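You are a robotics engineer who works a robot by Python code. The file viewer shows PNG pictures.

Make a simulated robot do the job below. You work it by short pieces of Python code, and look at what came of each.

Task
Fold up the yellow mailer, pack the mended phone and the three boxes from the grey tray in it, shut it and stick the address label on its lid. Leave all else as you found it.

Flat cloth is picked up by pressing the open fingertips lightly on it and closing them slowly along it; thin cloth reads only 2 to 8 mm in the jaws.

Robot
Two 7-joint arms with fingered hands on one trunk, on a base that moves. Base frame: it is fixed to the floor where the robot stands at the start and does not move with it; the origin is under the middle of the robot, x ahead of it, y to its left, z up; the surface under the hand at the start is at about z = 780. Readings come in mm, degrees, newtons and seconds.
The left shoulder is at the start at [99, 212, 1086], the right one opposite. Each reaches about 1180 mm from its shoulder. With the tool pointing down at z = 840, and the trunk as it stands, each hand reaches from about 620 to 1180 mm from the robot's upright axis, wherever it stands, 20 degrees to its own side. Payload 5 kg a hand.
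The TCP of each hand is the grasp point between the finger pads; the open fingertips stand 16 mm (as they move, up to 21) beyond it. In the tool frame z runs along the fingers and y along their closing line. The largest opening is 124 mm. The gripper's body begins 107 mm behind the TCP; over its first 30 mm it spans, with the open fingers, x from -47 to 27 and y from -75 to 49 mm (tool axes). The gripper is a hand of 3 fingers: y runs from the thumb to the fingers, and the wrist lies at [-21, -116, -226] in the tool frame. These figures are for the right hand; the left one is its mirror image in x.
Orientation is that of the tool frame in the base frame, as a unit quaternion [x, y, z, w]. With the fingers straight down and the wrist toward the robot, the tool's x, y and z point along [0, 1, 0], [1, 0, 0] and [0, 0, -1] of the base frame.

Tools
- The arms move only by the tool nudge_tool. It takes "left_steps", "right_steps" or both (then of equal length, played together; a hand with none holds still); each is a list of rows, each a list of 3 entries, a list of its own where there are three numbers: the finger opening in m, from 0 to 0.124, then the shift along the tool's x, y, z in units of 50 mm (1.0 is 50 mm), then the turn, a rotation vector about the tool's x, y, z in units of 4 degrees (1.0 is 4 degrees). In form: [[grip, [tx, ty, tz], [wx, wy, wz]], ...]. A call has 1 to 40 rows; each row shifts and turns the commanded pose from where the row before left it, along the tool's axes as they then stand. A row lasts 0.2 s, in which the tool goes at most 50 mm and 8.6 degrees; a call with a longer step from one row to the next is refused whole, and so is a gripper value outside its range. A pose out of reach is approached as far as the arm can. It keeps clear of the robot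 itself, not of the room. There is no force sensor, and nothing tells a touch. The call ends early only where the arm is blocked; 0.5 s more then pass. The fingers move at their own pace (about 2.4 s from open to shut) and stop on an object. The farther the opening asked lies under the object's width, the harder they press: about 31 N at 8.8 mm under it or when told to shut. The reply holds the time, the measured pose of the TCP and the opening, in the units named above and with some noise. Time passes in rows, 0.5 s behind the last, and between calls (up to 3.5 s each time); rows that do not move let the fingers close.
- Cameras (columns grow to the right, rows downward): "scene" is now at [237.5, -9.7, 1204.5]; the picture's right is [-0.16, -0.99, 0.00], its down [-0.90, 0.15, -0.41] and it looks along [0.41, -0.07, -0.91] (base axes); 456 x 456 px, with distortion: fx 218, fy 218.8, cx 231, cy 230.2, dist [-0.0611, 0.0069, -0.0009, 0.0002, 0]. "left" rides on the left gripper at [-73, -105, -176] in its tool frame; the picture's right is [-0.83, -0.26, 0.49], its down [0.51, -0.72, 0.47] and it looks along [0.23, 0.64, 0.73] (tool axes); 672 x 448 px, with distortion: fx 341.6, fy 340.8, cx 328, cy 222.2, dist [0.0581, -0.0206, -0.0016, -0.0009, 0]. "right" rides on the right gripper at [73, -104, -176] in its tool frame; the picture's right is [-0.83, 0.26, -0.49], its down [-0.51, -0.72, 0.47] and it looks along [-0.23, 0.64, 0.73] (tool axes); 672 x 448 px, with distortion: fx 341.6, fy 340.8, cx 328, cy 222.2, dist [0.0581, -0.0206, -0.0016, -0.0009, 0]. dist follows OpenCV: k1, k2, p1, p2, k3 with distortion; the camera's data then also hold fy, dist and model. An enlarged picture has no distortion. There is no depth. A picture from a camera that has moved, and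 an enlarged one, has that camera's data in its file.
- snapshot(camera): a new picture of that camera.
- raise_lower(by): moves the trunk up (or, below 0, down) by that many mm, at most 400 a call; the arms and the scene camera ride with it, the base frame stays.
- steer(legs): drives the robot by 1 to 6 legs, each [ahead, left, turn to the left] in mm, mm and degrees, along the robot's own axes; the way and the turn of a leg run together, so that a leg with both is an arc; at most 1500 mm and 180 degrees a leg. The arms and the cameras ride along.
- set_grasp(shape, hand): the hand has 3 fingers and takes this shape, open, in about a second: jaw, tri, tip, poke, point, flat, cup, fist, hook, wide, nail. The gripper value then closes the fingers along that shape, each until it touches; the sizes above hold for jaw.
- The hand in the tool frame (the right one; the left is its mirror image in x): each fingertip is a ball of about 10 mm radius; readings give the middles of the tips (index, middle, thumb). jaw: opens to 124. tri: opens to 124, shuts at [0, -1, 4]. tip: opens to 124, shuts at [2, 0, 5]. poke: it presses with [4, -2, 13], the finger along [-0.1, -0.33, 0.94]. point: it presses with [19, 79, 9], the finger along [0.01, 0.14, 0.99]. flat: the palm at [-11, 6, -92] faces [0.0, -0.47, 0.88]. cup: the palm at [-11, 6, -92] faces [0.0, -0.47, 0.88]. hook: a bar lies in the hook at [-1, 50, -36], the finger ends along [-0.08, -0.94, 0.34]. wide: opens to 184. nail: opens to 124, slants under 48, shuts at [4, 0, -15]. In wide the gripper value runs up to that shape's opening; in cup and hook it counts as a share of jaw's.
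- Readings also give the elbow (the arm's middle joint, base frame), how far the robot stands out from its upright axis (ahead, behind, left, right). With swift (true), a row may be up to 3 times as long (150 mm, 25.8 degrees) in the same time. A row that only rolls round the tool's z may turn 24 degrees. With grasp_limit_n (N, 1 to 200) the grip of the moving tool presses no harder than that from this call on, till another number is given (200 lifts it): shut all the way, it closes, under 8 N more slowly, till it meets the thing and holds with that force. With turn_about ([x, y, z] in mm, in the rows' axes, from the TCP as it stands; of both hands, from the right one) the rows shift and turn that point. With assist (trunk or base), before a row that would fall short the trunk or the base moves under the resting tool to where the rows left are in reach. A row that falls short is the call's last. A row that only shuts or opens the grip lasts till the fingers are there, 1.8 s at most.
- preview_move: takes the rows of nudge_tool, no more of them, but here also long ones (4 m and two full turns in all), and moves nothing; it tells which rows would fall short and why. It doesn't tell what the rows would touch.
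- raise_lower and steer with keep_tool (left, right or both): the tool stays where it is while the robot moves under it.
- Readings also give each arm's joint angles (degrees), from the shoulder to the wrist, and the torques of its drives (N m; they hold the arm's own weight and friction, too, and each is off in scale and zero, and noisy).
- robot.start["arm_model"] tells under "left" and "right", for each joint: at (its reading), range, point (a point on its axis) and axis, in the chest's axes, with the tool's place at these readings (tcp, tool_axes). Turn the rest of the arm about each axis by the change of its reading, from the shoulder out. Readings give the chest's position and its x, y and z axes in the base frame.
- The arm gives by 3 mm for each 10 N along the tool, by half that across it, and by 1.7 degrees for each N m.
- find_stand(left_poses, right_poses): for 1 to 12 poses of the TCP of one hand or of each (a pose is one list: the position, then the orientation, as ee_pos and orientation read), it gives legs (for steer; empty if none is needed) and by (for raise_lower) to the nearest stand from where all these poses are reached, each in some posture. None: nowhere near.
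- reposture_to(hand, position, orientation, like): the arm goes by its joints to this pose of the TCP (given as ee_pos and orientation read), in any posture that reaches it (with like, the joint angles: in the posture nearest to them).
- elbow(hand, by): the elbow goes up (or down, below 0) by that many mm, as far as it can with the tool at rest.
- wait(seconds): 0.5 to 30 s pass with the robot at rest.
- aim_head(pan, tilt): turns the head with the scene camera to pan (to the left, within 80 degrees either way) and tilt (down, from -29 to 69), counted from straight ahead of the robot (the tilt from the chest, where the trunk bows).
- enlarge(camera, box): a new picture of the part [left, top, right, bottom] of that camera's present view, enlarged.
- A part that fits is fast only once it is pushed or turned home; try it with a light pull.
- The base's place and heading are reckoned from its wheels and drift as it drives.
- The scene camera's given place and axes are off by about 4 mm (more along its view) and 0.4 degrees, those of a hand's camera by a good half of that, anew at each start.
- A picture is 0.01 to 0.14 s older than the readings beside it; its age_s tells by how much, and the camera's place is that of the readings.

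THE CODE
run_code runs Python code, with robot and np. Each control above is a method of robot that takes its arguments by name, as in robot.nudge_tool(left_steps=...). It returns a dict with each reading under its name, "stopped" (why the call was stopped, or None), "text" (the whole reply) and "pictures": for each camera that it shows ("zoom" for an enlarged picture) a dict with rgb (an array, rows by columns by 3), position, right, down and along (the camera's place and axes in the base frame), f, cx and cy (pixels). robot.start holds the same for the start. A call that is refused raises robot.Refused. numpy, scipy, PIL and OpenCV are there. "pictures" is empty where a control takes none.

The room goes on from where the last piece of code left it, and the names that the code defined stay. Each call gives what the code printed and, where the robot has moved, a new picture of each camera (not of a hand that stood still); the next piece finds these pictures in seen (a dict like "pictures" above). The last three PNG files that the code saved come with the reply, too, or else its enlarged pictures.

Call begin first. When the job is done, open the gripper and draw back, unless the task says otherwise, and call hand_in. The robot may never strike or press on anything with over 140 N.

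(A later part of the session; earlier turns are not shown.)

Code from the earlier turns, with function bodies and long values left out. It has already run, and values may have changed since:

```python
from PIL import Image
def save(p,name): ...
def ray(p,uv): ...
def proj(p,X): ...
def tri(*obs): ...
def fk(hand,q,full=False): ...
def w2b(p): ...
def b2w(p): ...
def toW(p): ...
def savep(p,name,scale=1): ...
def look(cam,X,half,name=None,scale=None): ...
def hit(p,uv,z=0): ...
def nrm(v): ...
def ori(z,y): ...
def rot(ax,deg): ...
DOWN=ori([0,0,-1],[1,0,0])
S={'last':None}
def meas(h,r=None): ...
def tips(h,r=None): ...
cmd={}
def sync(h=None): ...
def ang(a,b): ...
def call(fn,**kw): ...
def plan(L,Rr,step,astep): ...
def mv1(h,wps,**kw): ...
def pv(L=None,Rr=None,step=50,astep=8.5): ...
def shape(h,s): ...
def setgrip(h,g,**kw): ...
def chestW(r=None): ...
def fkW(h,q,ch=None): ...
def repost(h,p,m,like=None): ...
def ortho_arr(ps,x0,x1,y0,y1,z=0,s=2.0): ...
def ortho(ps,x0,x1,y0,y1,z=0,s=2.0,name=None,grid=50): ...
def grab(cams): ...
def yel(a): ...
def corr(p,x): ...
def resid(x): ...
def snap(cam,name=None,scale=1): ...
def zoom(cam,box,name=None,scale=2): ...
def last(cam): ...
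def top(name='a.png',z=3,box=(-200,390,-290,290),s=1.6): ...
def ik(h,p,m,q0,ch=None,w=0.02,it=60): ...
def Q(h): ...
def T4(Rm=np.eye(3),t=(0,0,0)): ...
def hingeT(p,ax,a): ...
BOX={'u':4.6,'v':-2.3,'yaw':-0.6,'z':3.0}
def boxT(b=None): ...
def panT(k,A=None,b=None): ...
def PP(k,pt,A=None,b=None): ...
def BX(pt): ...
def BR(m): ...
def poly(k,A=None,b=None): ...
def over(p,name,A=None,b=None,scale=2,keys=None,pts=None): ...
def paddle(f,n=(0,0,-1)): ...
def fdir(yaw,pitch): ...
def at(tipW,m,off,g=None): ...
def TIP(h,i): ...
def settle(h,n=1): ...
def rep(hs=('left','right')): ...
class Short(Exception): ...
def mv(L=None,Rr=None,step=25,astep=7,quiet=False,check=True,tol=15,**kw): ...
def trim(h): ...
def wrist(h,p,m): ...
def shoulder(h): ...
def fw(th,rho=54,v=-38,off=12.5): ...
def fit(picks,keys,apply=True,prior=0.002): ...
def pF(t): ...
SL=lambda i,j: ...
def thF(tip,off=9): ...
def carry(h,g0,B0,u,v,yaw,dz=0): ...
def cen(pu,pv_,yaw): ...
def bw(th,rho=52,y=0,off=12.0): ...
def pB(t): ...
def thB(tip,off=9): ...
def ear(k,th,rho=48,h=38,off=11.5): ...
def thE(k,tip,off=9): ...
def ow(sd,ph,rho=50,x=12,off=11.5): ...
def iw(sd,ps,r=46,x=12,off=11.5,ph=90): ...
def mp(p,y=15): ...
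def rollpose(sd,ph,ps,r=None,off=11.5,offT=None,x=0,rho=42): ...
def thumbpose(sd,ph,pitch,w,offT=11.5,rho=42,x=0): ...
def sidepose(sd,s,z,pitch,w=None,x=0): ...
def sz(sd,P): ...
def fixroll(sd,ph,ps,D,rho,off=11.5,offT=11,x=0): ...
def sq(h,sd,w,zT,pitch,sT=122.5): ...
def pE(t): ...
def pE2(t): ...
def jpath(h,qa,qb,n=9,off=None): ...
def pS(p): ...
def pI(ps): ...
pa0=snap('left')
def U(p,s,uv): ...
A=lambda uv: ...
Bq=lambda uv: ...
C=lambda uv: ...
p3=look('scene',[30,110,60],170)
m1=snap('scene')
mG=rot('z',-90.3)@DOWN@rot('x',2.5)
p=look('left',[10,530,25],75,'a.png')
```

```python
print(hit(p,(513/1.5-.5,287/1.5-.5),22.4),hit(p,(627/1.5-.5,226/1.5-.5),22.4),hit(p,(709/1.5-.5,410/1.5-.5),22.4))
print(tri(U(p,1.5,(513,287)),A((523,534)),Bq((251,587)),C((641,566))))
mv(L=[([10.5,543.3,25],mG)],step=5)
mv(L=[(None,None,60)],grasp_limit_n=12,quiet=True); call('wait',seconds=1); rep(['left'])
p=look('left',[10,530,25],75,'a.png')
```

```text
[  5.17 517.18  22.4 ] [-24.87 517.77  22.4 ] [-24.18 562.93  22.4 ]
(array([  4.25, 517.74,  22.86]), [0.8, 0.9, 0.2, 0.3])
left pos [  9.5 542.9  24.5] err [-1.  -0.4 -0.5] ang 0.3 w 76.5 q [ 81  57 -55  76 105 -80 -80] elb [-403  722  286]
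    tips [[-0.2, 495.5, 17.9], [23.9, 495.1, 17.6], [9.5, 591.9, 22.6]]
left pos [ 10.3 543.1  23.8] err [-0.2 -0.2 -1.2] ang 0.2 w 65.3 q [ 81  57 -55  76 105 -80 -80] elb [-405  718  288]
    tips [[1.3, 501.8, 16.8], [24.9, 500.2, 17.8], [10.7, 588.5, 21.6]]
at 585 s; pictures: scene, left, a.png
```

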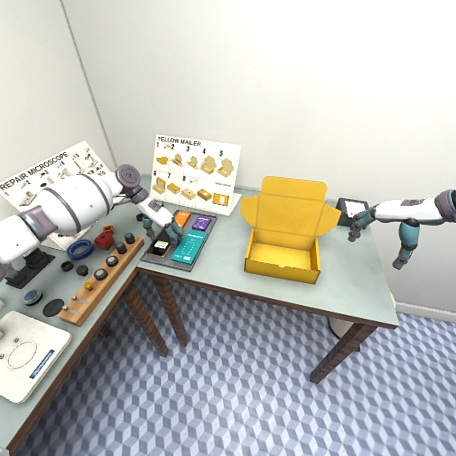

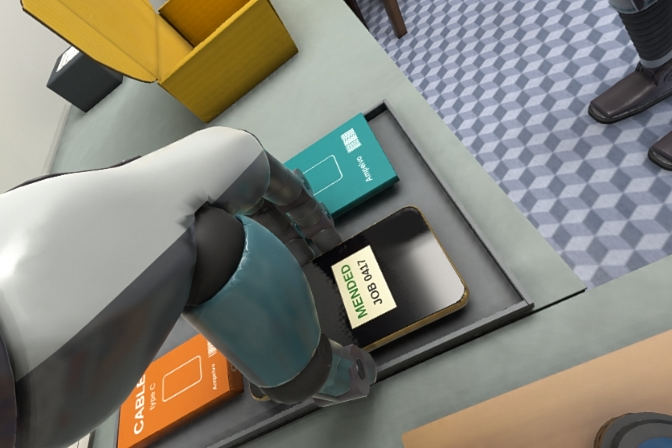

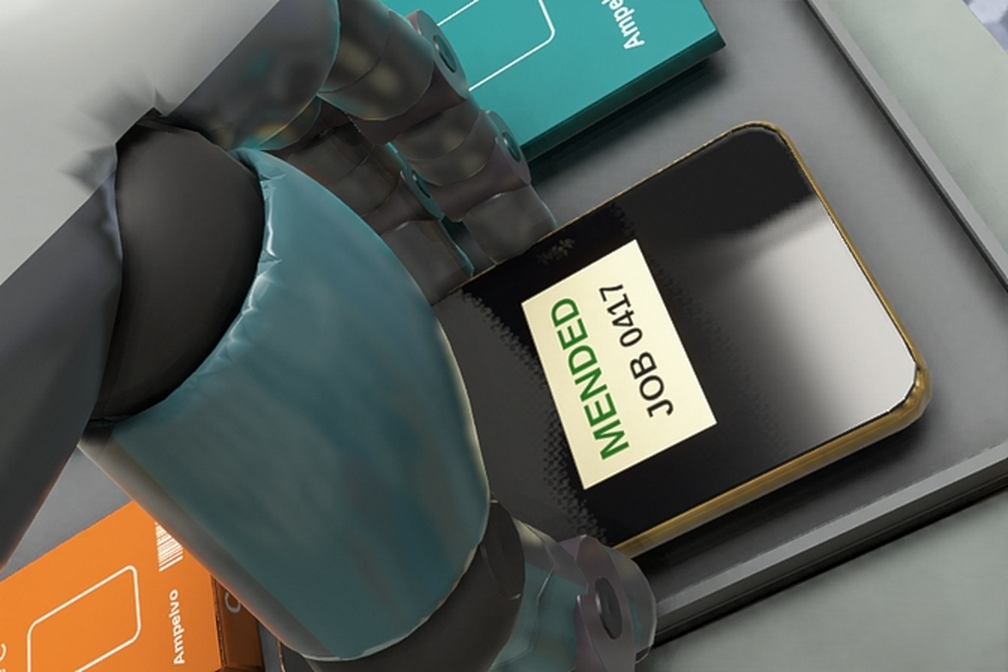

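```python
p0,m0=cmd['left']
mv(L=[(p0+[0,0,15],m0)],step=4); call('wait',seconds=1); rep(['left'])
p=look('left',[10,530,40],75,'a.png')
p3=look('scene',[10,530,30],110,'b.png')
```

```text
left pos [ 11.6 542.6  40. ] err [ 1.1 -0.7  0. ] ang 0.2 w 65.2 q [ 82  57 -55  77 105 -81 -80] elb [-402  723  296]
    tips [[2.6, 501.3, 33.1], [26.2, 499.8, 34.0], [12.0, 588.1, 37.7]]
left pos [ 11.7 542.7  39.8] err [ 1.2 -0.6 -0.2] ang 0.2 w 65.2 q [ 82  57 -55  77 105 -81 -80] elb [-402  723  296]
    tips [[2.7, 501.4, 32.9], [26.3, 499.8, 33.8], [12.1, 588.1, 37.5]]
at 587 s; pictures: scene, left, a.png, b.png
```

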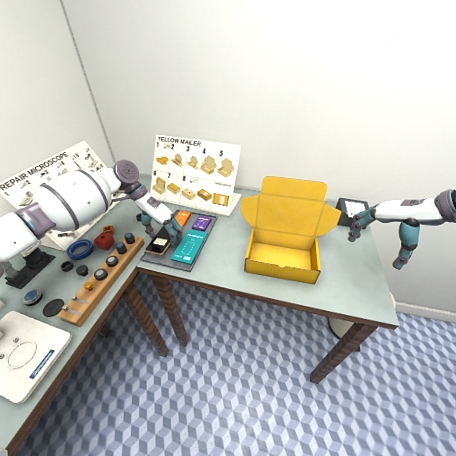

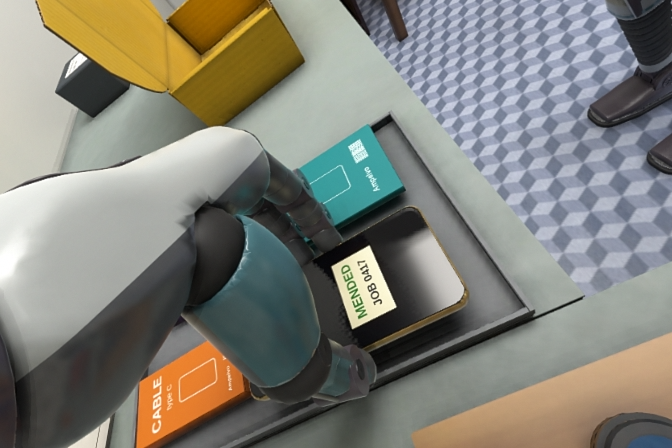

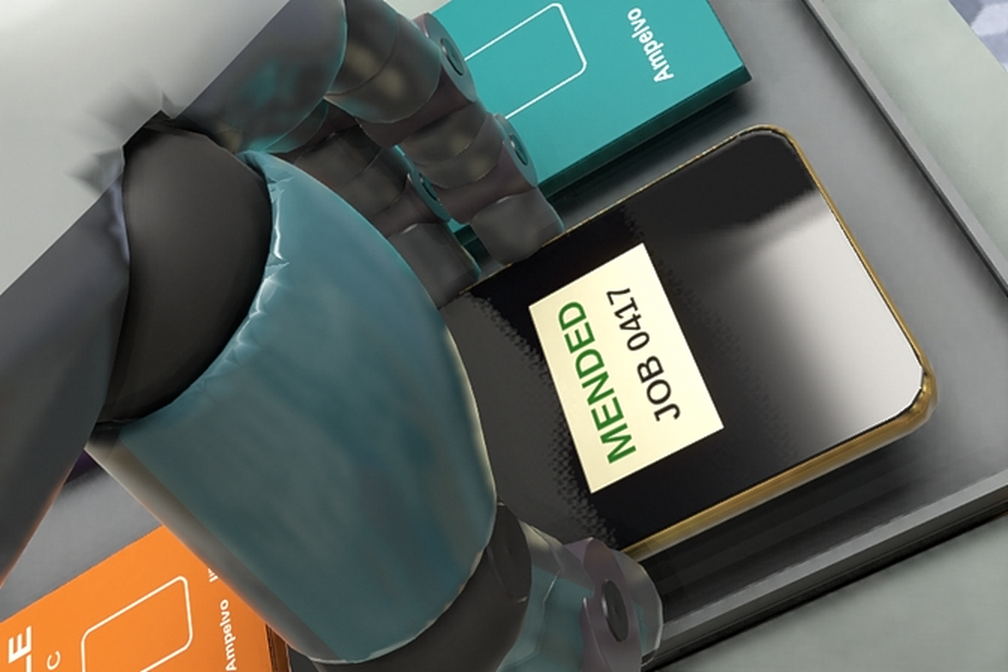

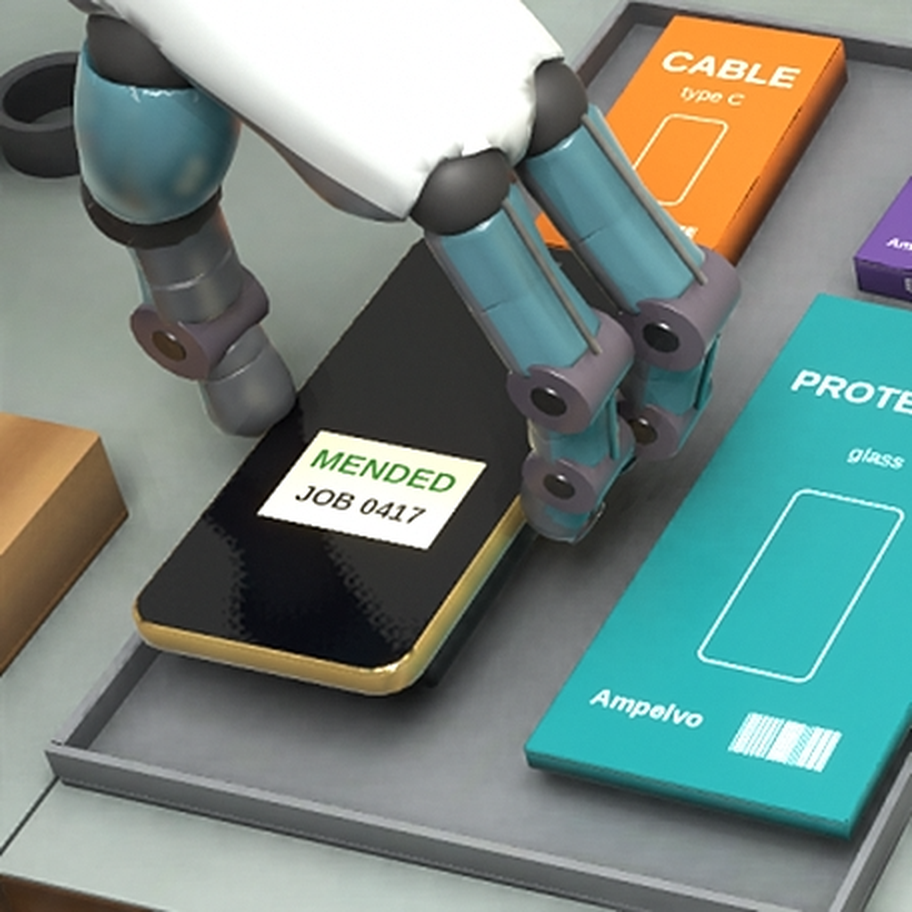

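```python
mPl=BR(DOWN)@rot('x',-0.5)
c=BX([4,0,0])
mv(L=[([10,535,115],m0),([0,400,120],rot('z',-45)@DOWN@rot('x',2.5)),([10,290,120],BR(DOWN)@rot('x',2)),([c[0],c[1],115],mPl)],step=14,astep=4)
p=snap('left'); over(p,'a.png',scale=1.5)
p3=look('scene',[10,480,20],130,'b.png')
```

```text
left pos [ 39.7 104.7 111. ] err [-0.3 -0.4 -4. ] ang 0.2 w 58.5 q [ 89  26 -67 105  31 -92  68] elb [-251  516  243]
    tips [[79.4, 97.1, 105.6], [79.8, 120.8, 106.6], [-0.9, 102.9, 106.5]]
at 597 s; pictures: scene, left, a.png, b.png
```

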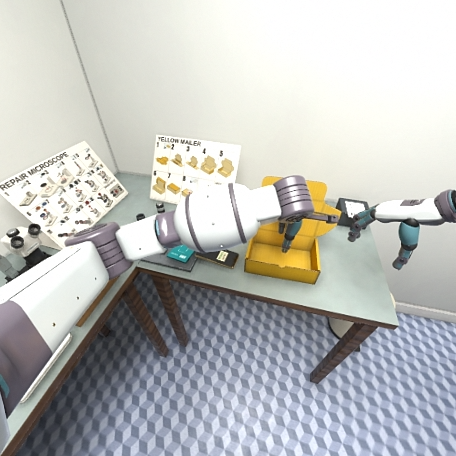

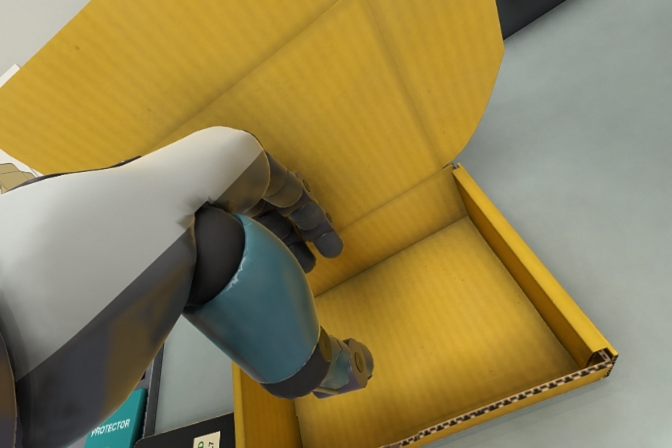

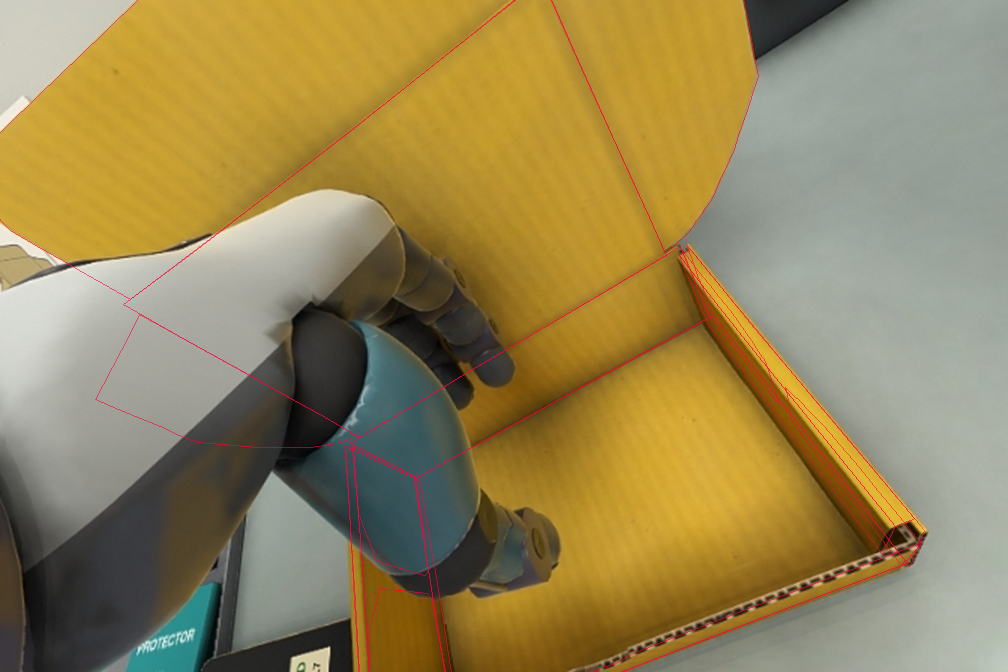

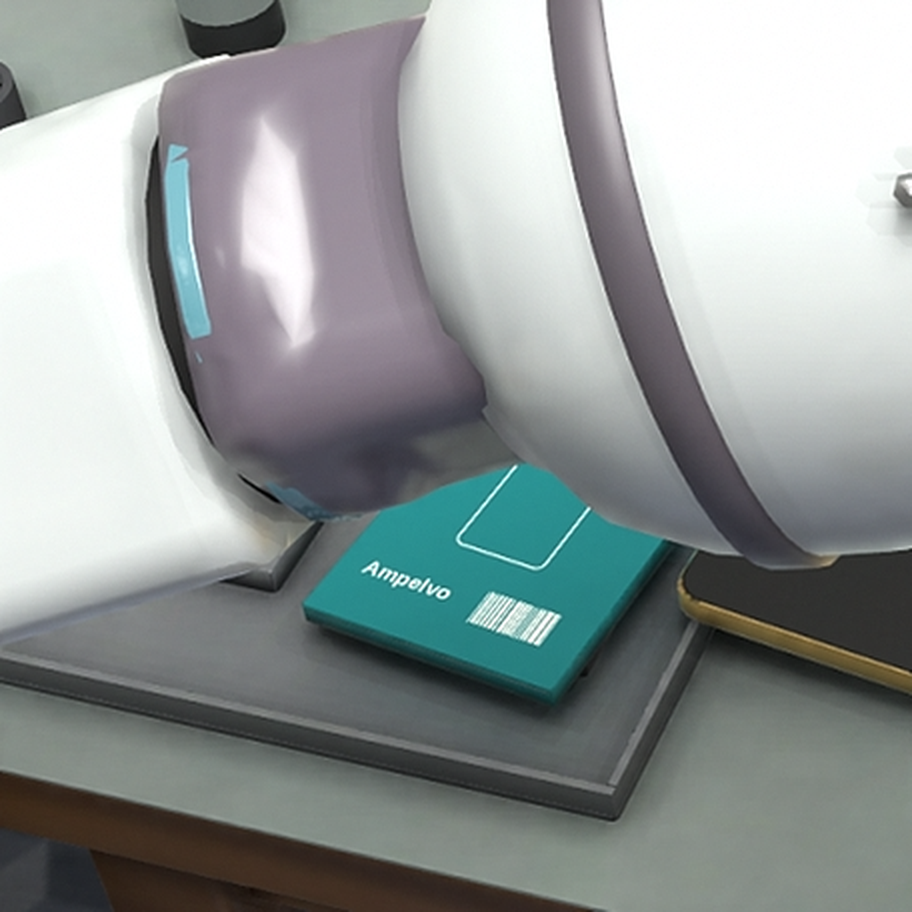

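```python
mv(L=[([c[0]-10,c[1]+40,150],mPl,100),([-20,450,170],rot('z',-30)@DOWN,110)],step=25); trim('left')
pa=look('left',[20,320,10],110,'a.png')
pb=look('scene',[30,380,10],170,'b.png',2.2)
```

```text
left pos [-21.1 447.6 169.6] err [-1.1 -2.4 -0.4] ang 0.5 w 111.7 q [ 83  70 -54 113  74 -60  11] elb [-472  776  350]
    tips [[29.6, 407.8, 164.0], [42.2, 430.0, 164.6], [-77.3, 481.1, 165.2]]
left pos [-18.4 449.6 170.1] err [ 1.6 -0.4  0.1] ang 0.3 w 111.7 q [ 84  70 -54 113  74 -60  10] elb [-473  774  348]
    tips [[32.3, 409.8, 164.0], [44.9, 432.0, 164.5], [-74.6, 483.1, 166.3]]
at 602 s; pictures: scene, left, a.png, b.png
```

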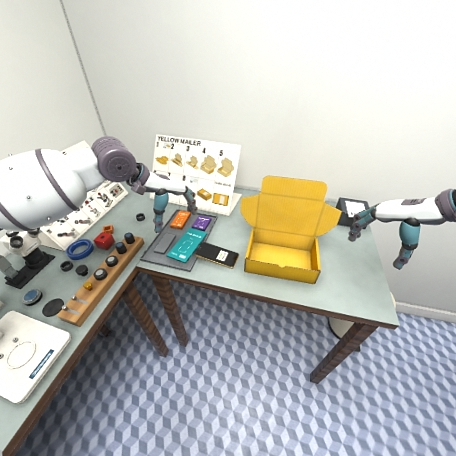

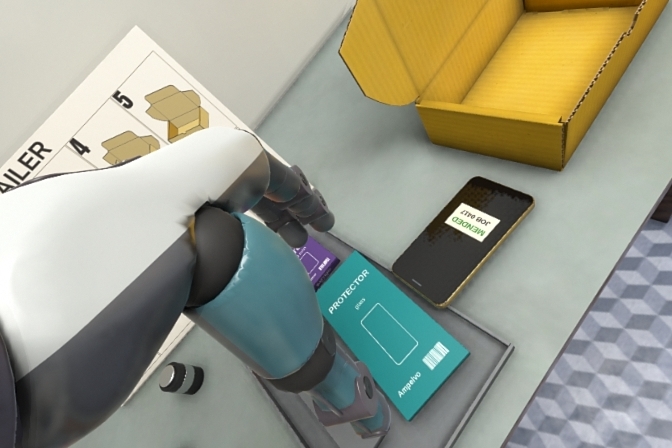

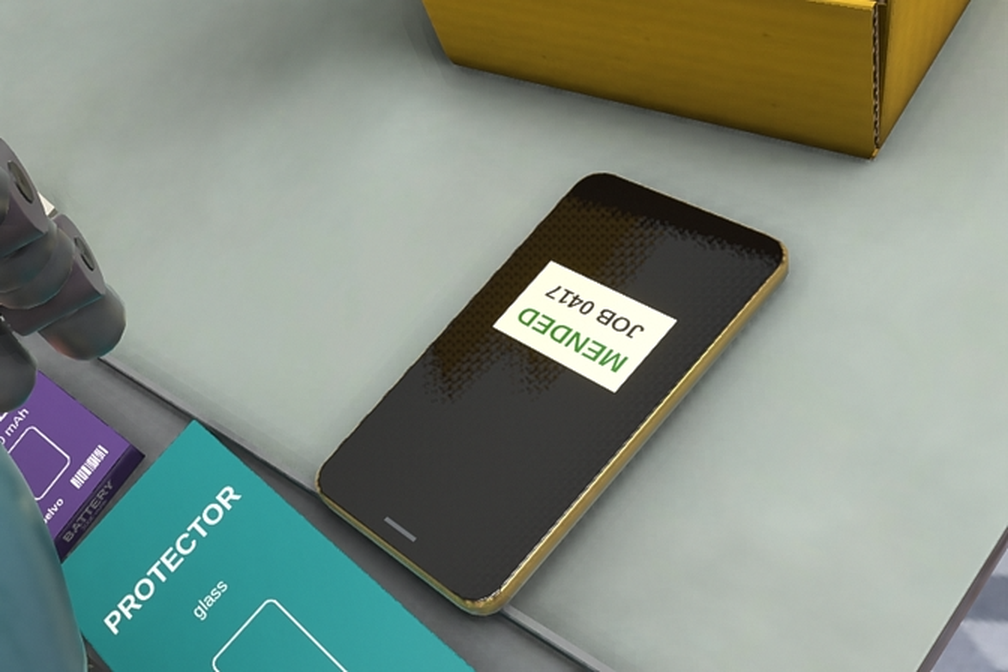

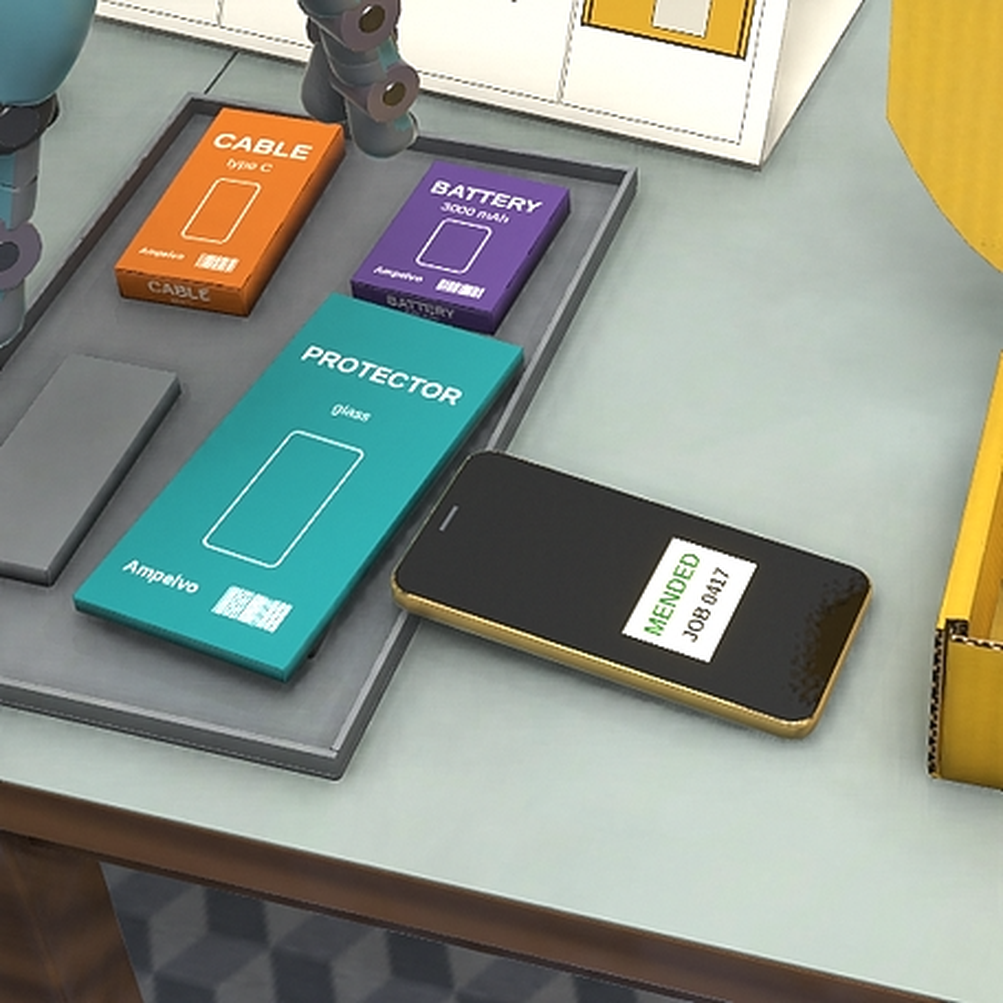

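```python
A=lambda uv:U(pa,1.5,uv); Bq=lambda uv:U(pb,2.2,uv)
Lc=[tri(A(a),Bq(b)) for a,b in [((493,326),(673,537)),((616,392),(622,635)),((678,319),(711,662)),((551,261),(757,562))]]
for x in Lc: print(x)
print('speaker',tri(A((400,529)),Bq((449,517))))
print('pro FR',tri(A((193,420)),Bq((524,346))))
ortho([pb],-120,230,230,600,z=17,s=2.6,name='a.png',grid=20)
```

```text
(array([ 25.72, 321.46,  15.33]), [0.1, 0.1])
(array([-19.28, 325.1 ,  14.92]), [0.3, 0.3])
(array([-21.39, 294.92,  12.61]), [0.0, 0.0])
(array([ 23.37, 291.85,  13.14]), [0.3, 0.3])
speaker (array([ 10.15, 395.17,  21.04]), [0.1, 0.1])
pro FR (array([ 99.72, 400.12,  18.56]), [0.2, 0.2])
at 602 s; pictures: a.png
```

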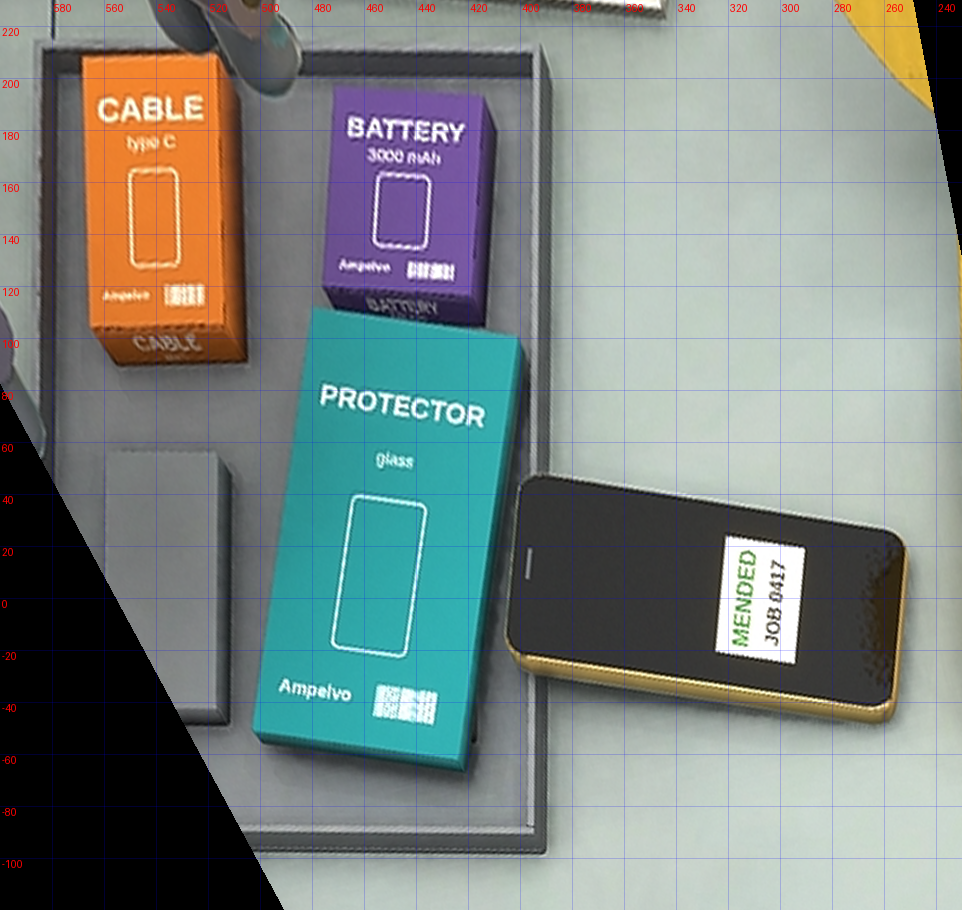

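```python
r=call('steer',legs=[[70,0,0]]); call('wait',seconds=1.5); sync(); print(chestW()[0])
mv(L=[([150,600,130],rot('z',-60)@DOWN,90)]); trim('left')
pa=look('left',[150,490,15],90,'a.png')
pb=look('scene',[120,470,10],130,'b.png',2.2)
```

```text
[-593.9   123.75  452.  ]
left pos [149.9 598.9 130. ] err [-0.1 -1.1  0. ] ang 0.3 w 90.7 q [ 86  59 -51  71 102 -73 -57] elb [-333  730  329]
    tips [[170.6, 548.4, 125.6], [191.9, 558.7, 125.7], [121.2, 646.9, 125.6]]
left pos [149.3 601.8 131.5] err [-0.7  1.8  1.5] ang 0.5 w 90.6 q [ 86  59 -51  72 101 -74 -56] elb [-328  730  329]
    tips [[170.3, 550.8, 125.9], [191.1, 561.6, 126.6], [120.6, 650.0, 127.7]]
at 608 s; pictures: scene, right, left, a.png, b.png
```

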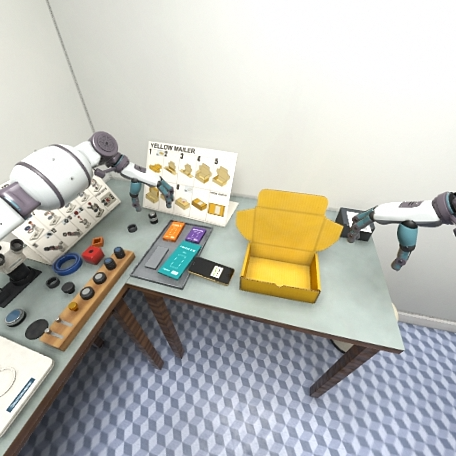

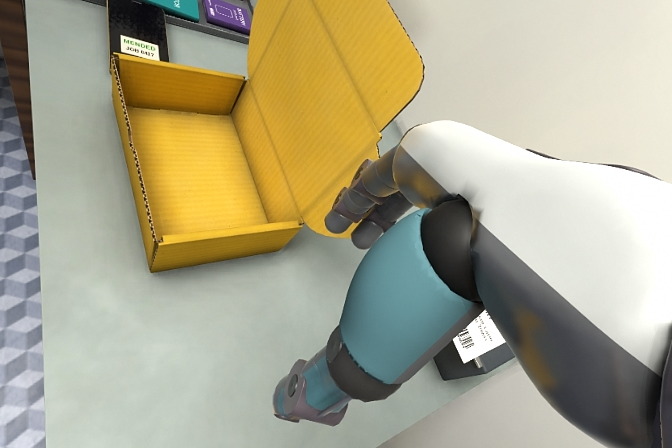

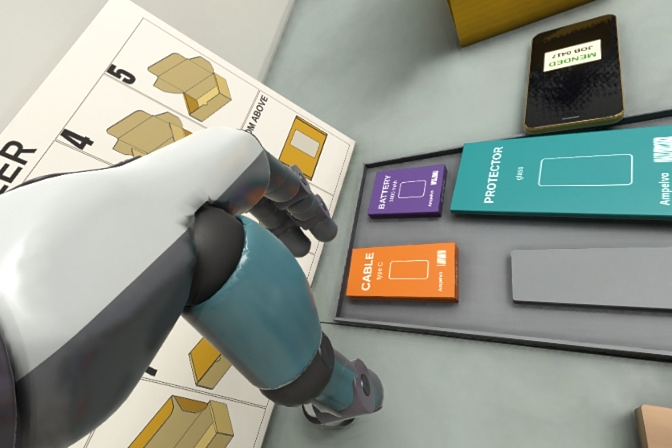

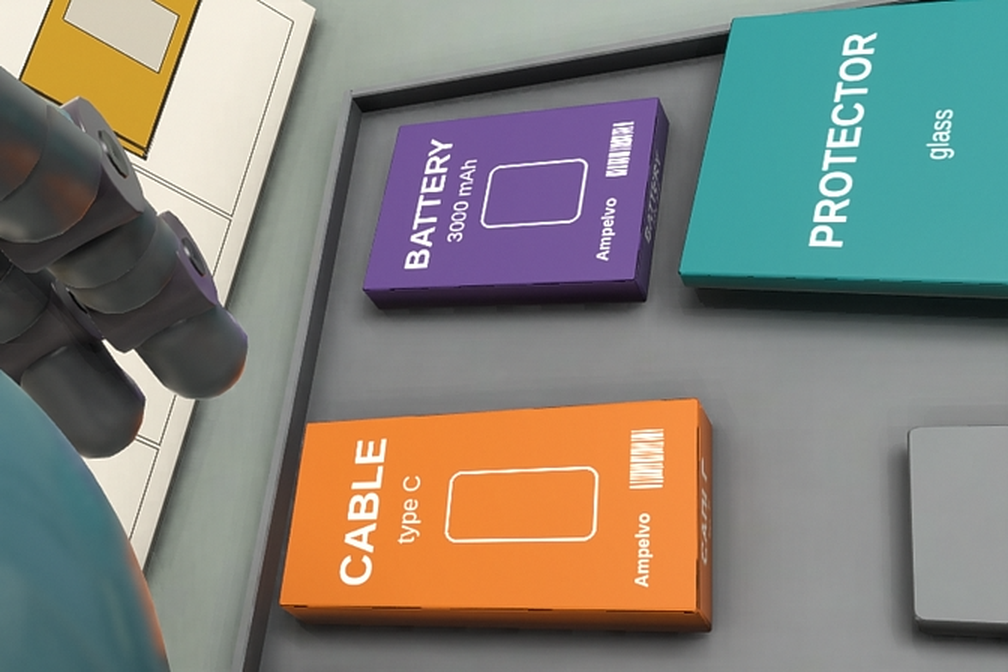

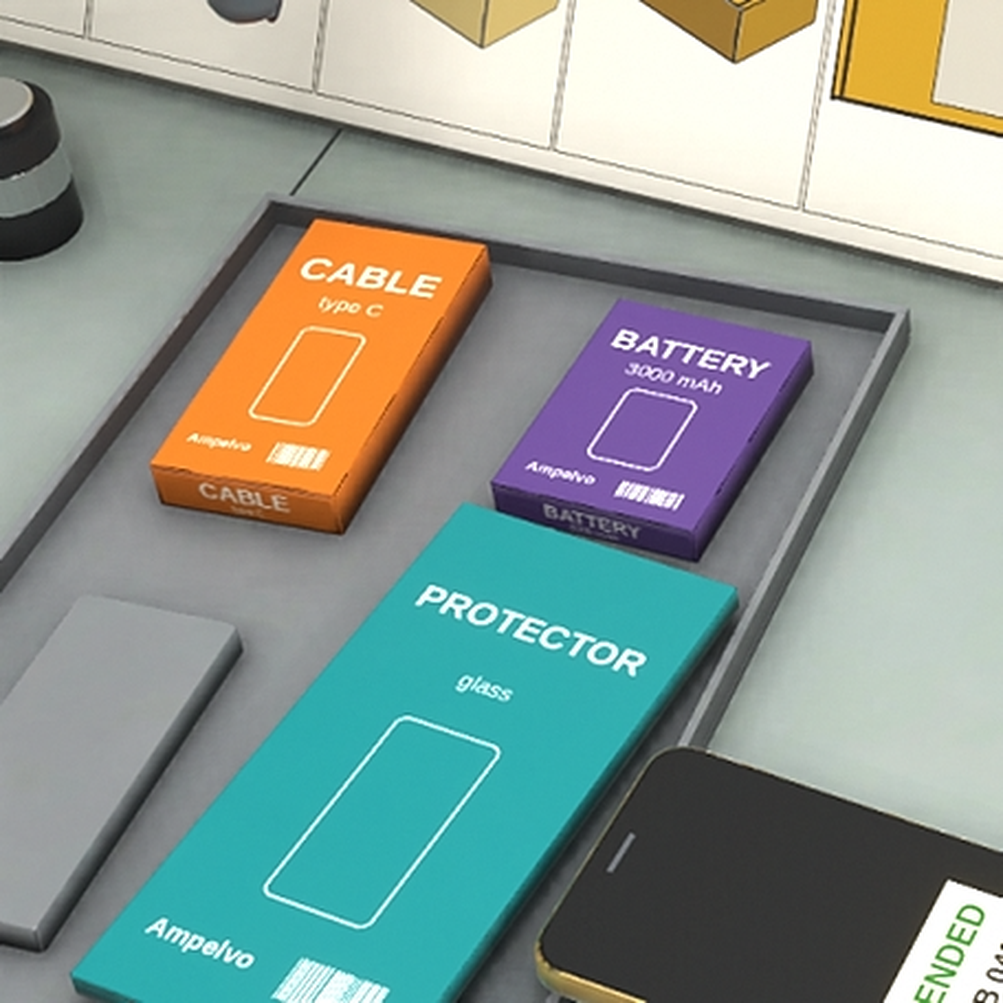

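```python
A=lambda uv:U(pa,1.5,uv); Bq=lambda uv:U(pb,2.2,uv)
cab=np.array([tri(A(a),Bq(b))[0] for a,b in [((306,423),(486,245)),((279,604),(316,219)),((695,611),(149,463)),((696,398),(332,495))]])
bat=np.array([tri(A(a),Bq(b))[0] for a,b in [((399,126),(810,341)),((362,288),(617,299)),((638,280),(490,484)),((659,97),(696,531))]])
def rect(c):
    d=(c[0]+c[1]-c[2]-c[3])/2; e=(c[1]+c[2]-c[0]-c[3])/2
    return c.mean(0).round(1),round(np.degrees(np.arctan2(d[1],d[0])),1),round(np.linalg.norm(d),1),round(np.linalg.norm(e),1)
print(cab,rect(cab));print(bat,rect(bat))
print('tray FR in',tri(A((354,96)),Bq((897,314))),'floor',tri(A((712,631)),Bq((157,500))))
p3=look('scene',[30,110,60],170); over(p3,'b.png')
p1=snap('right'); over(p1,'c.png',scale=1.5)
```

```text
[[204.96 514.7   19.85]
 [203.59 566.2   19.61]
 [ 99.79 563.56  20.08]
 [101.06 512.02  20.17]] (array([152.3, 539.1,  19.9]), np.float64(1.5), np.float64(103.9), np.float64(51.5))
[[192.37 414.11  17.29]
 [195.34 471.49  17.69]
 [117.56 476.02  17.1 ]
 [114.98 417.99  16.93]] (array([155.1, 444.9,  17.3]), np.float64(-3.1), np.float64(77.7), np.float64(57.8))
tray FR in (array([212.3 , 396.05,  14.01]), [0.1, 0.1]) floor (array([ 99.  , 563.93,   7.16]), [0.4, 0.4])
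at 608 s; pictures: b.png, c.png
```

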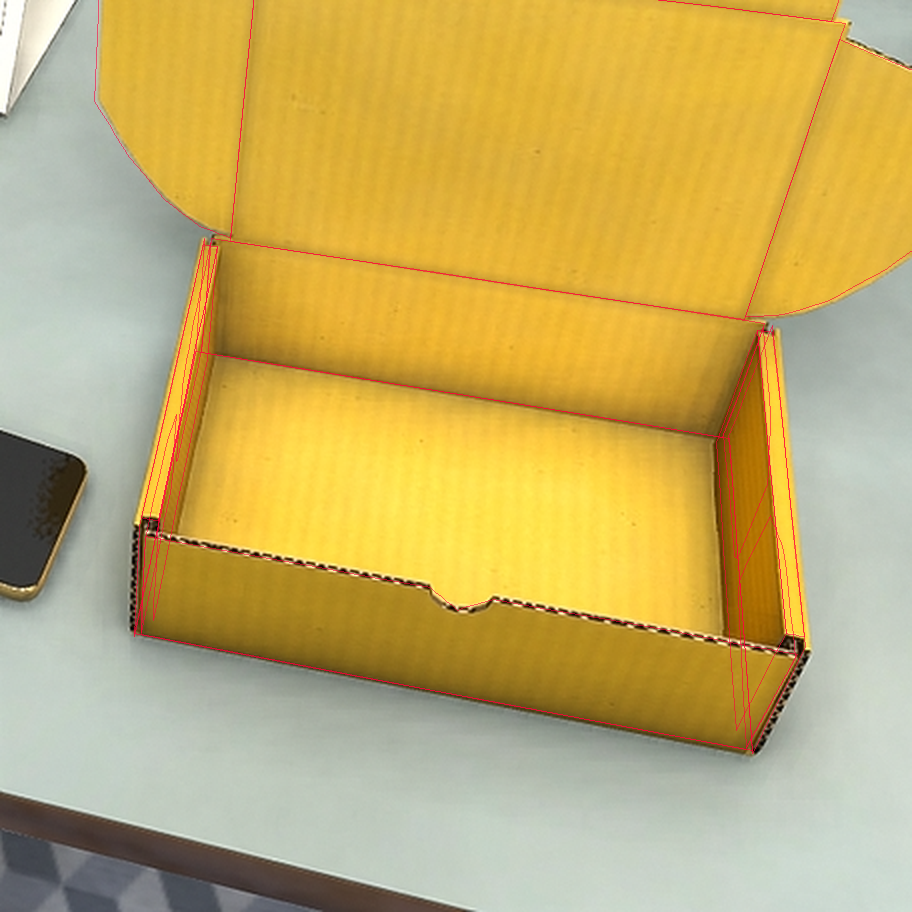

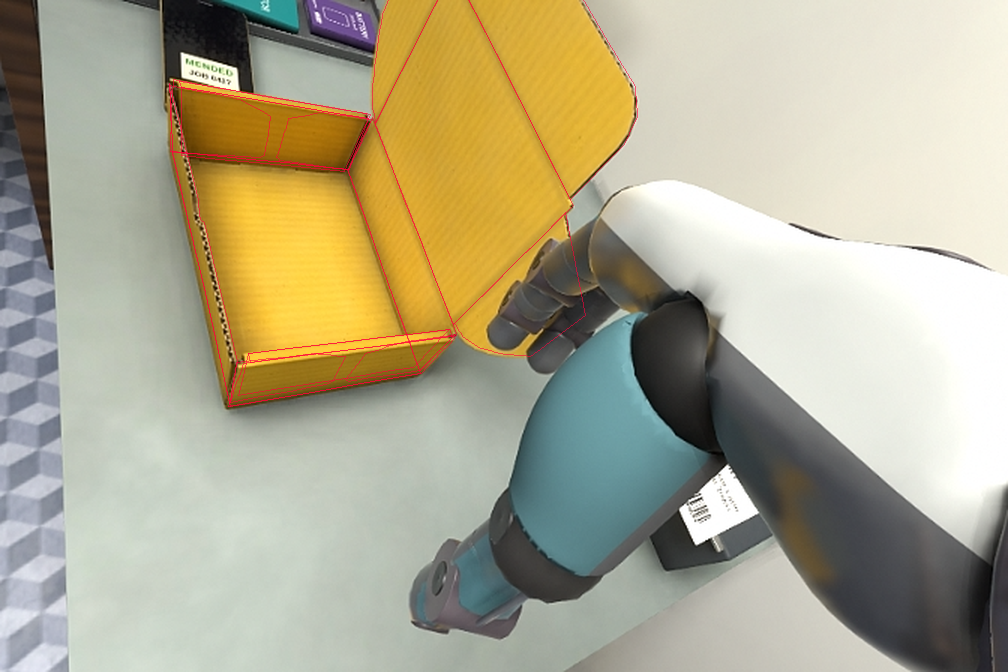

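```python
mv(Rr=[([-10,-230,200],rot('z',50)@DOWN,100)],quiet=True)
mG=rot('z',-88.5)@DOWN@rot('x',-0.6)
mv(L=[([150,537,90],mG,58)]); call('wait',seconds=0.8); trim('left')
mv(L=[([150,537,40],mG)],step=12,quiet=True); e=meas('left')[0]-cmd['left'][0]; print(e)
mv(L=[([150-e[0],537-e[1],20],mG)],step=5)
mv(L=[(None,None,38)],grasp_limit_n=8,quiet=True); call('wait',seconds=1); rep(['left'])
p0,m0=cmd['left']; gz=meas('left')[0][2]
mv(L=[(p0+[0,0,12],m0)],step=4,quiet=True)
def slip(h,box,secs=6,name='a.png'):
    a=zoom(h,box); call('wait',seconds=secs); b=zoom(h,box)
    Image.fromarray(np.vstack([a['rgb'],b['rgb']])).save(name); print(S['last'][h+'_grip_width'],S['last'][h+'_fingertips']); return a,b
a,b=slip('left',[270,200,480,340])
```

```text
left pos [148.9 538.3  90.6] err [-1.1  1.3  0.6] ang 0.3 w 59.8 q [ 88  49 -54  63 104 -87 -81] elb [-274  677  307]
    tips [[141.6, 498.9, 85.9], [165.6, 501.0, 85.8], [147.9, 579.7, 86.4]]
left pos [148.7 536.8  90.7] err [-1.3 -0.2  0.7] ang 0.4 w 58.1 q [ 89  49 -54  63 105 -87 -81] elb [-271  677  306]
    tips [[141.5, 497.3, 86.3], [165.4, 499.5, 85.9], [147.0, 576.6, 85.3]]
[-1.28 -0.28  0.1 ]
left pos [150.9 538.5  20.5] err [-0.4  1.2  0.5] ang 0.2 w 57.4 q [ 85  47 -55  58 104 -84 -86] elb [-269  664  281]
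    tips [[143.7, 499.1, 16.0], [167.6, 501.2, 15.7], [149.2, 578.3, 15.1]]
left pos [150.7 538.5  20.3] err [-0.6  1.3  0.3] ang 0.2 w 47.3 q [ 85  47 -55  58 104 -84 -86] elb [-269  664  281]
    tips [[141.3, 504.5, 14.9], [167.4, 506.0, 17.3], [149.5, 573.7, 16.0]]
47.4 [[-6.9, 33.2, 5.4], [14.6, 32.8, 4.6], [-0.4, -34.9, 3.1]]
at 625 s; pictures: scene, right, left, a.png
```

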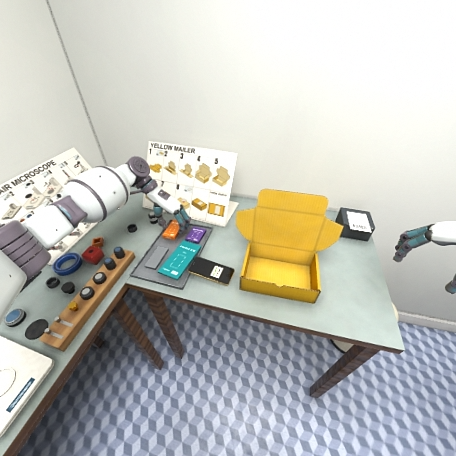

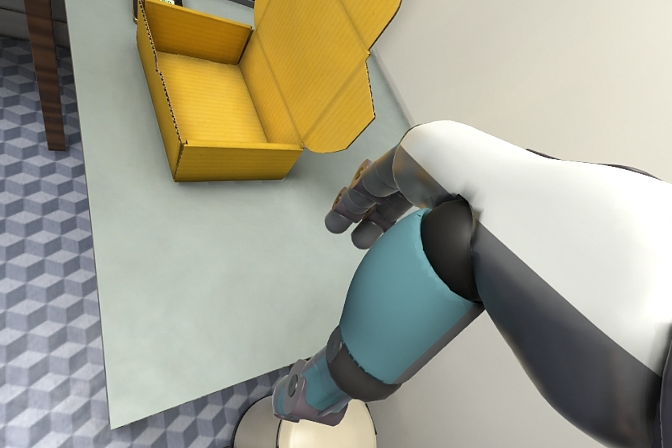

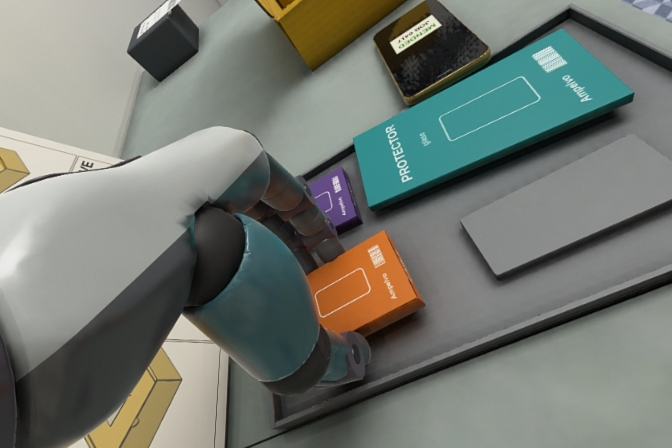

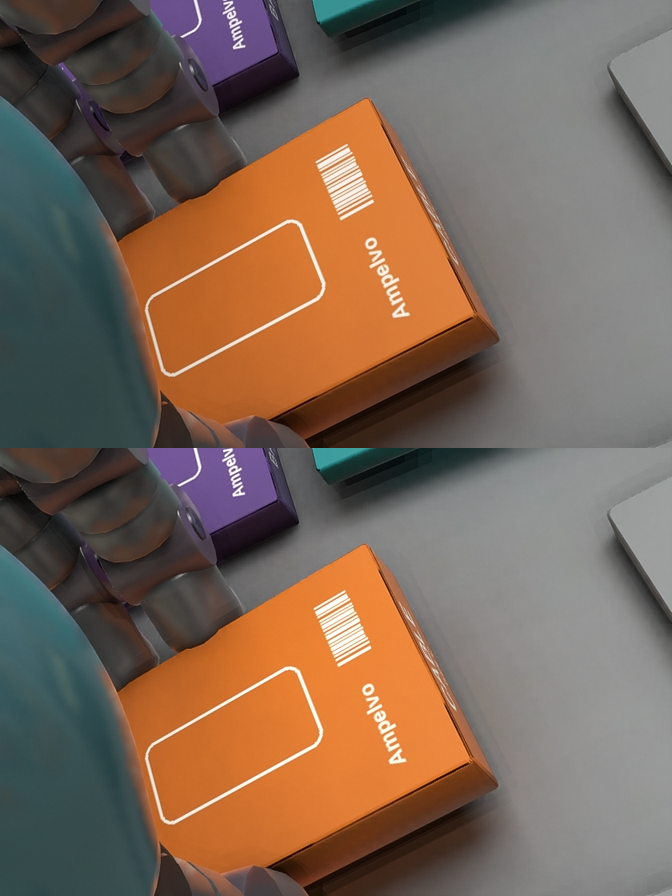

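```python
mv(L=[(p0,m0)],step=4,quiet=True)
mv(L=[(None,None,55)],quiet=True); call('wait',seconds=0.5)
for z in (19,18,17):
    mv(L=[([p0[0],p0[1]+1,z],m0)],quiet=True); print(z,meas('left')[0].round(1),tips('left')[:,2].round(1))
```

```text
19 [149.3 539.4  20.1] [15.7 15.2 15.1]
18 [149.8 539.3  19.2] [14.7 14.1 15.8]
17 [149.8 539.   19.1] [14.6 15.8 15.7]
at 630 s; pictures: scene, left
```

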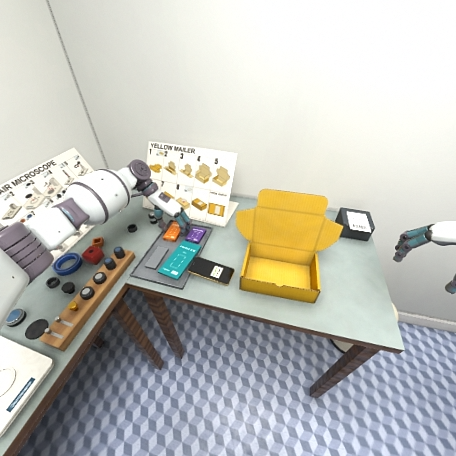

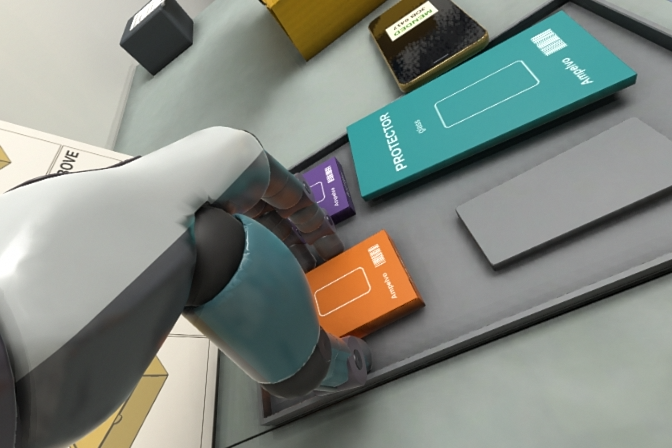

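```python
mv(L=[([p0[0],p0[1]+1,18.3],m0)],quiet=True)
mv(L=[(None,None,30)],grasp_limit_n=15,quiet=True); call('wait',seconds=1); rep(['left'])
p0,m0=cmd['left']; gz=meas('left')[0][2]
mv(L=[(p0+[0,0,26],m0)],step=5,quiet=True)
bx=[270,200,480,340]; a=zoom('left',bx)
mPl=BR(DOWN)@rot('x',-0.6)
mv(L=[([90,520,45],rot('z',-60)@DOWN),([40,440,45],mPl)],step=14,astep=5)
b=zoom('left',bx); Image.fromarray(np.vstack([a['rgb'],b['rgb']])).save('a.png')
```

```text
left pos [149.7 539.3  18.5] err [-1.6  1.   0.2] ang 0.4 w 44.7 q [ 85  47 -54  58 104 -84 -86] elb [-275  663  284]
    tips [[142.7, 509.0, 13.9], [166.0, 507.9, 14.0], [148.7, 574.3, 14.6]]
left pos [ 38.5 441.   45.5] err [-1.5  1.   0.5] ang 0.5 w 44.6 q [ 68  64 -54 117  38 -66  55] elb [-407  756  285]
    tips [[68.9, 434.2, 40.9], [69.9, 457.5, 41.3], [3.6, 439.6, 42.4]]
at 638 s; pictures: scene, left, a.png
```

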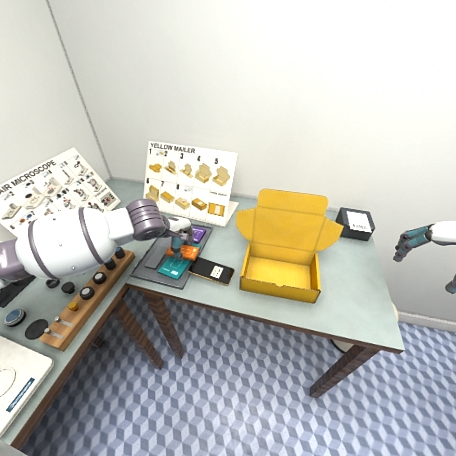

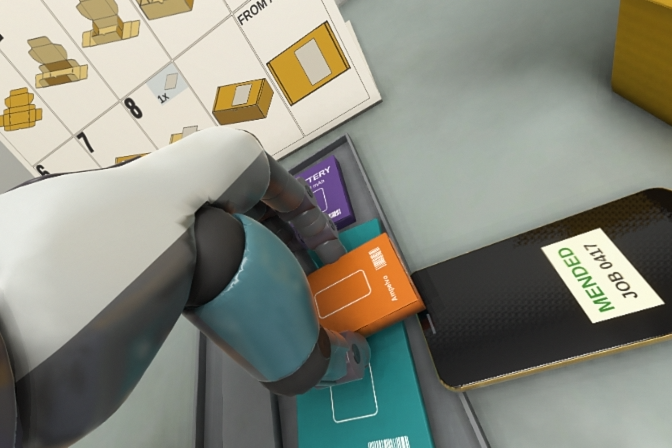

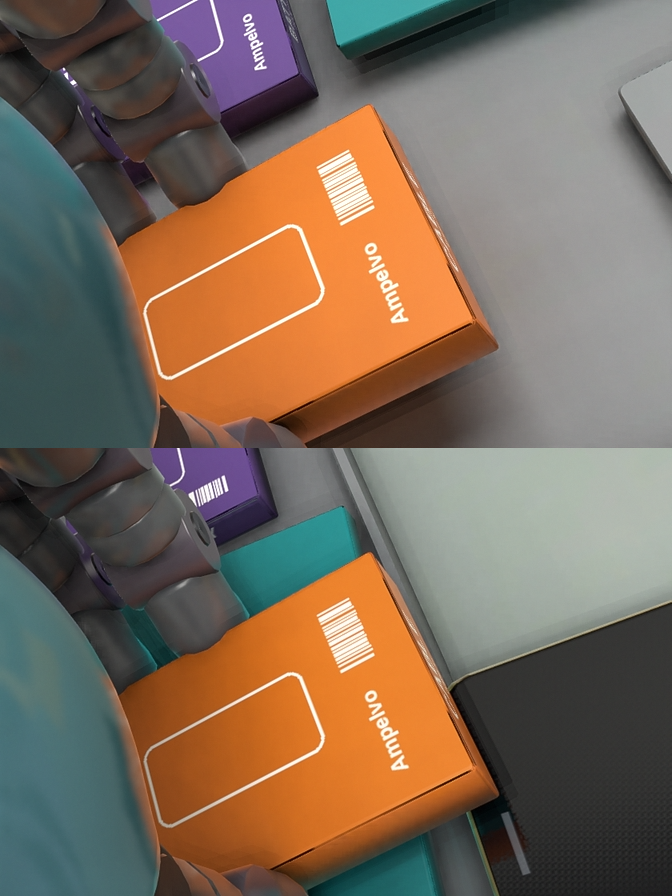

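```python
pm,mm=meas('left')
cs=np.array([hit(b,uv,pm[2]+1.4) for uv in[(375,104),(472,322)]]); print((cs-pm)@mm)
ct=((cs-pm)@mm).mean(0)+[52,0,0]; print('centre in tool',ct)
c=BX([7,-44,0]); tgt=c-mPl@np.array([ct[0],ct[1],0])
mv(L=[([40,320,50],mPl),([40,290,105],mPl),([tgt[0],tgt[1],105],mPl),([tgt[0],tgt[1],40],mPl)],step=16)
p=snap('left'); over(p,'a.png',scale=1.5)
```

```text
[[-49.53  20.51  -1.34]
 [-48.16 -28.74  -1.93]]
centre in tool [ 3.16 -4.12 -1.64]
left pos [45.6 59.1 38.7] err [-3.3  0.8 -1.3] ang 0.5 w 45.1 q [ 79  22 -68 108  20 -94  70] elb [-215  484  173]
    tips [[76.0, 52.3, 34.0], [76.1, 75.1, 34.6], [10.2, 57.8, 33.4]]
at 645 s; pictures: scene, left, a.png
```

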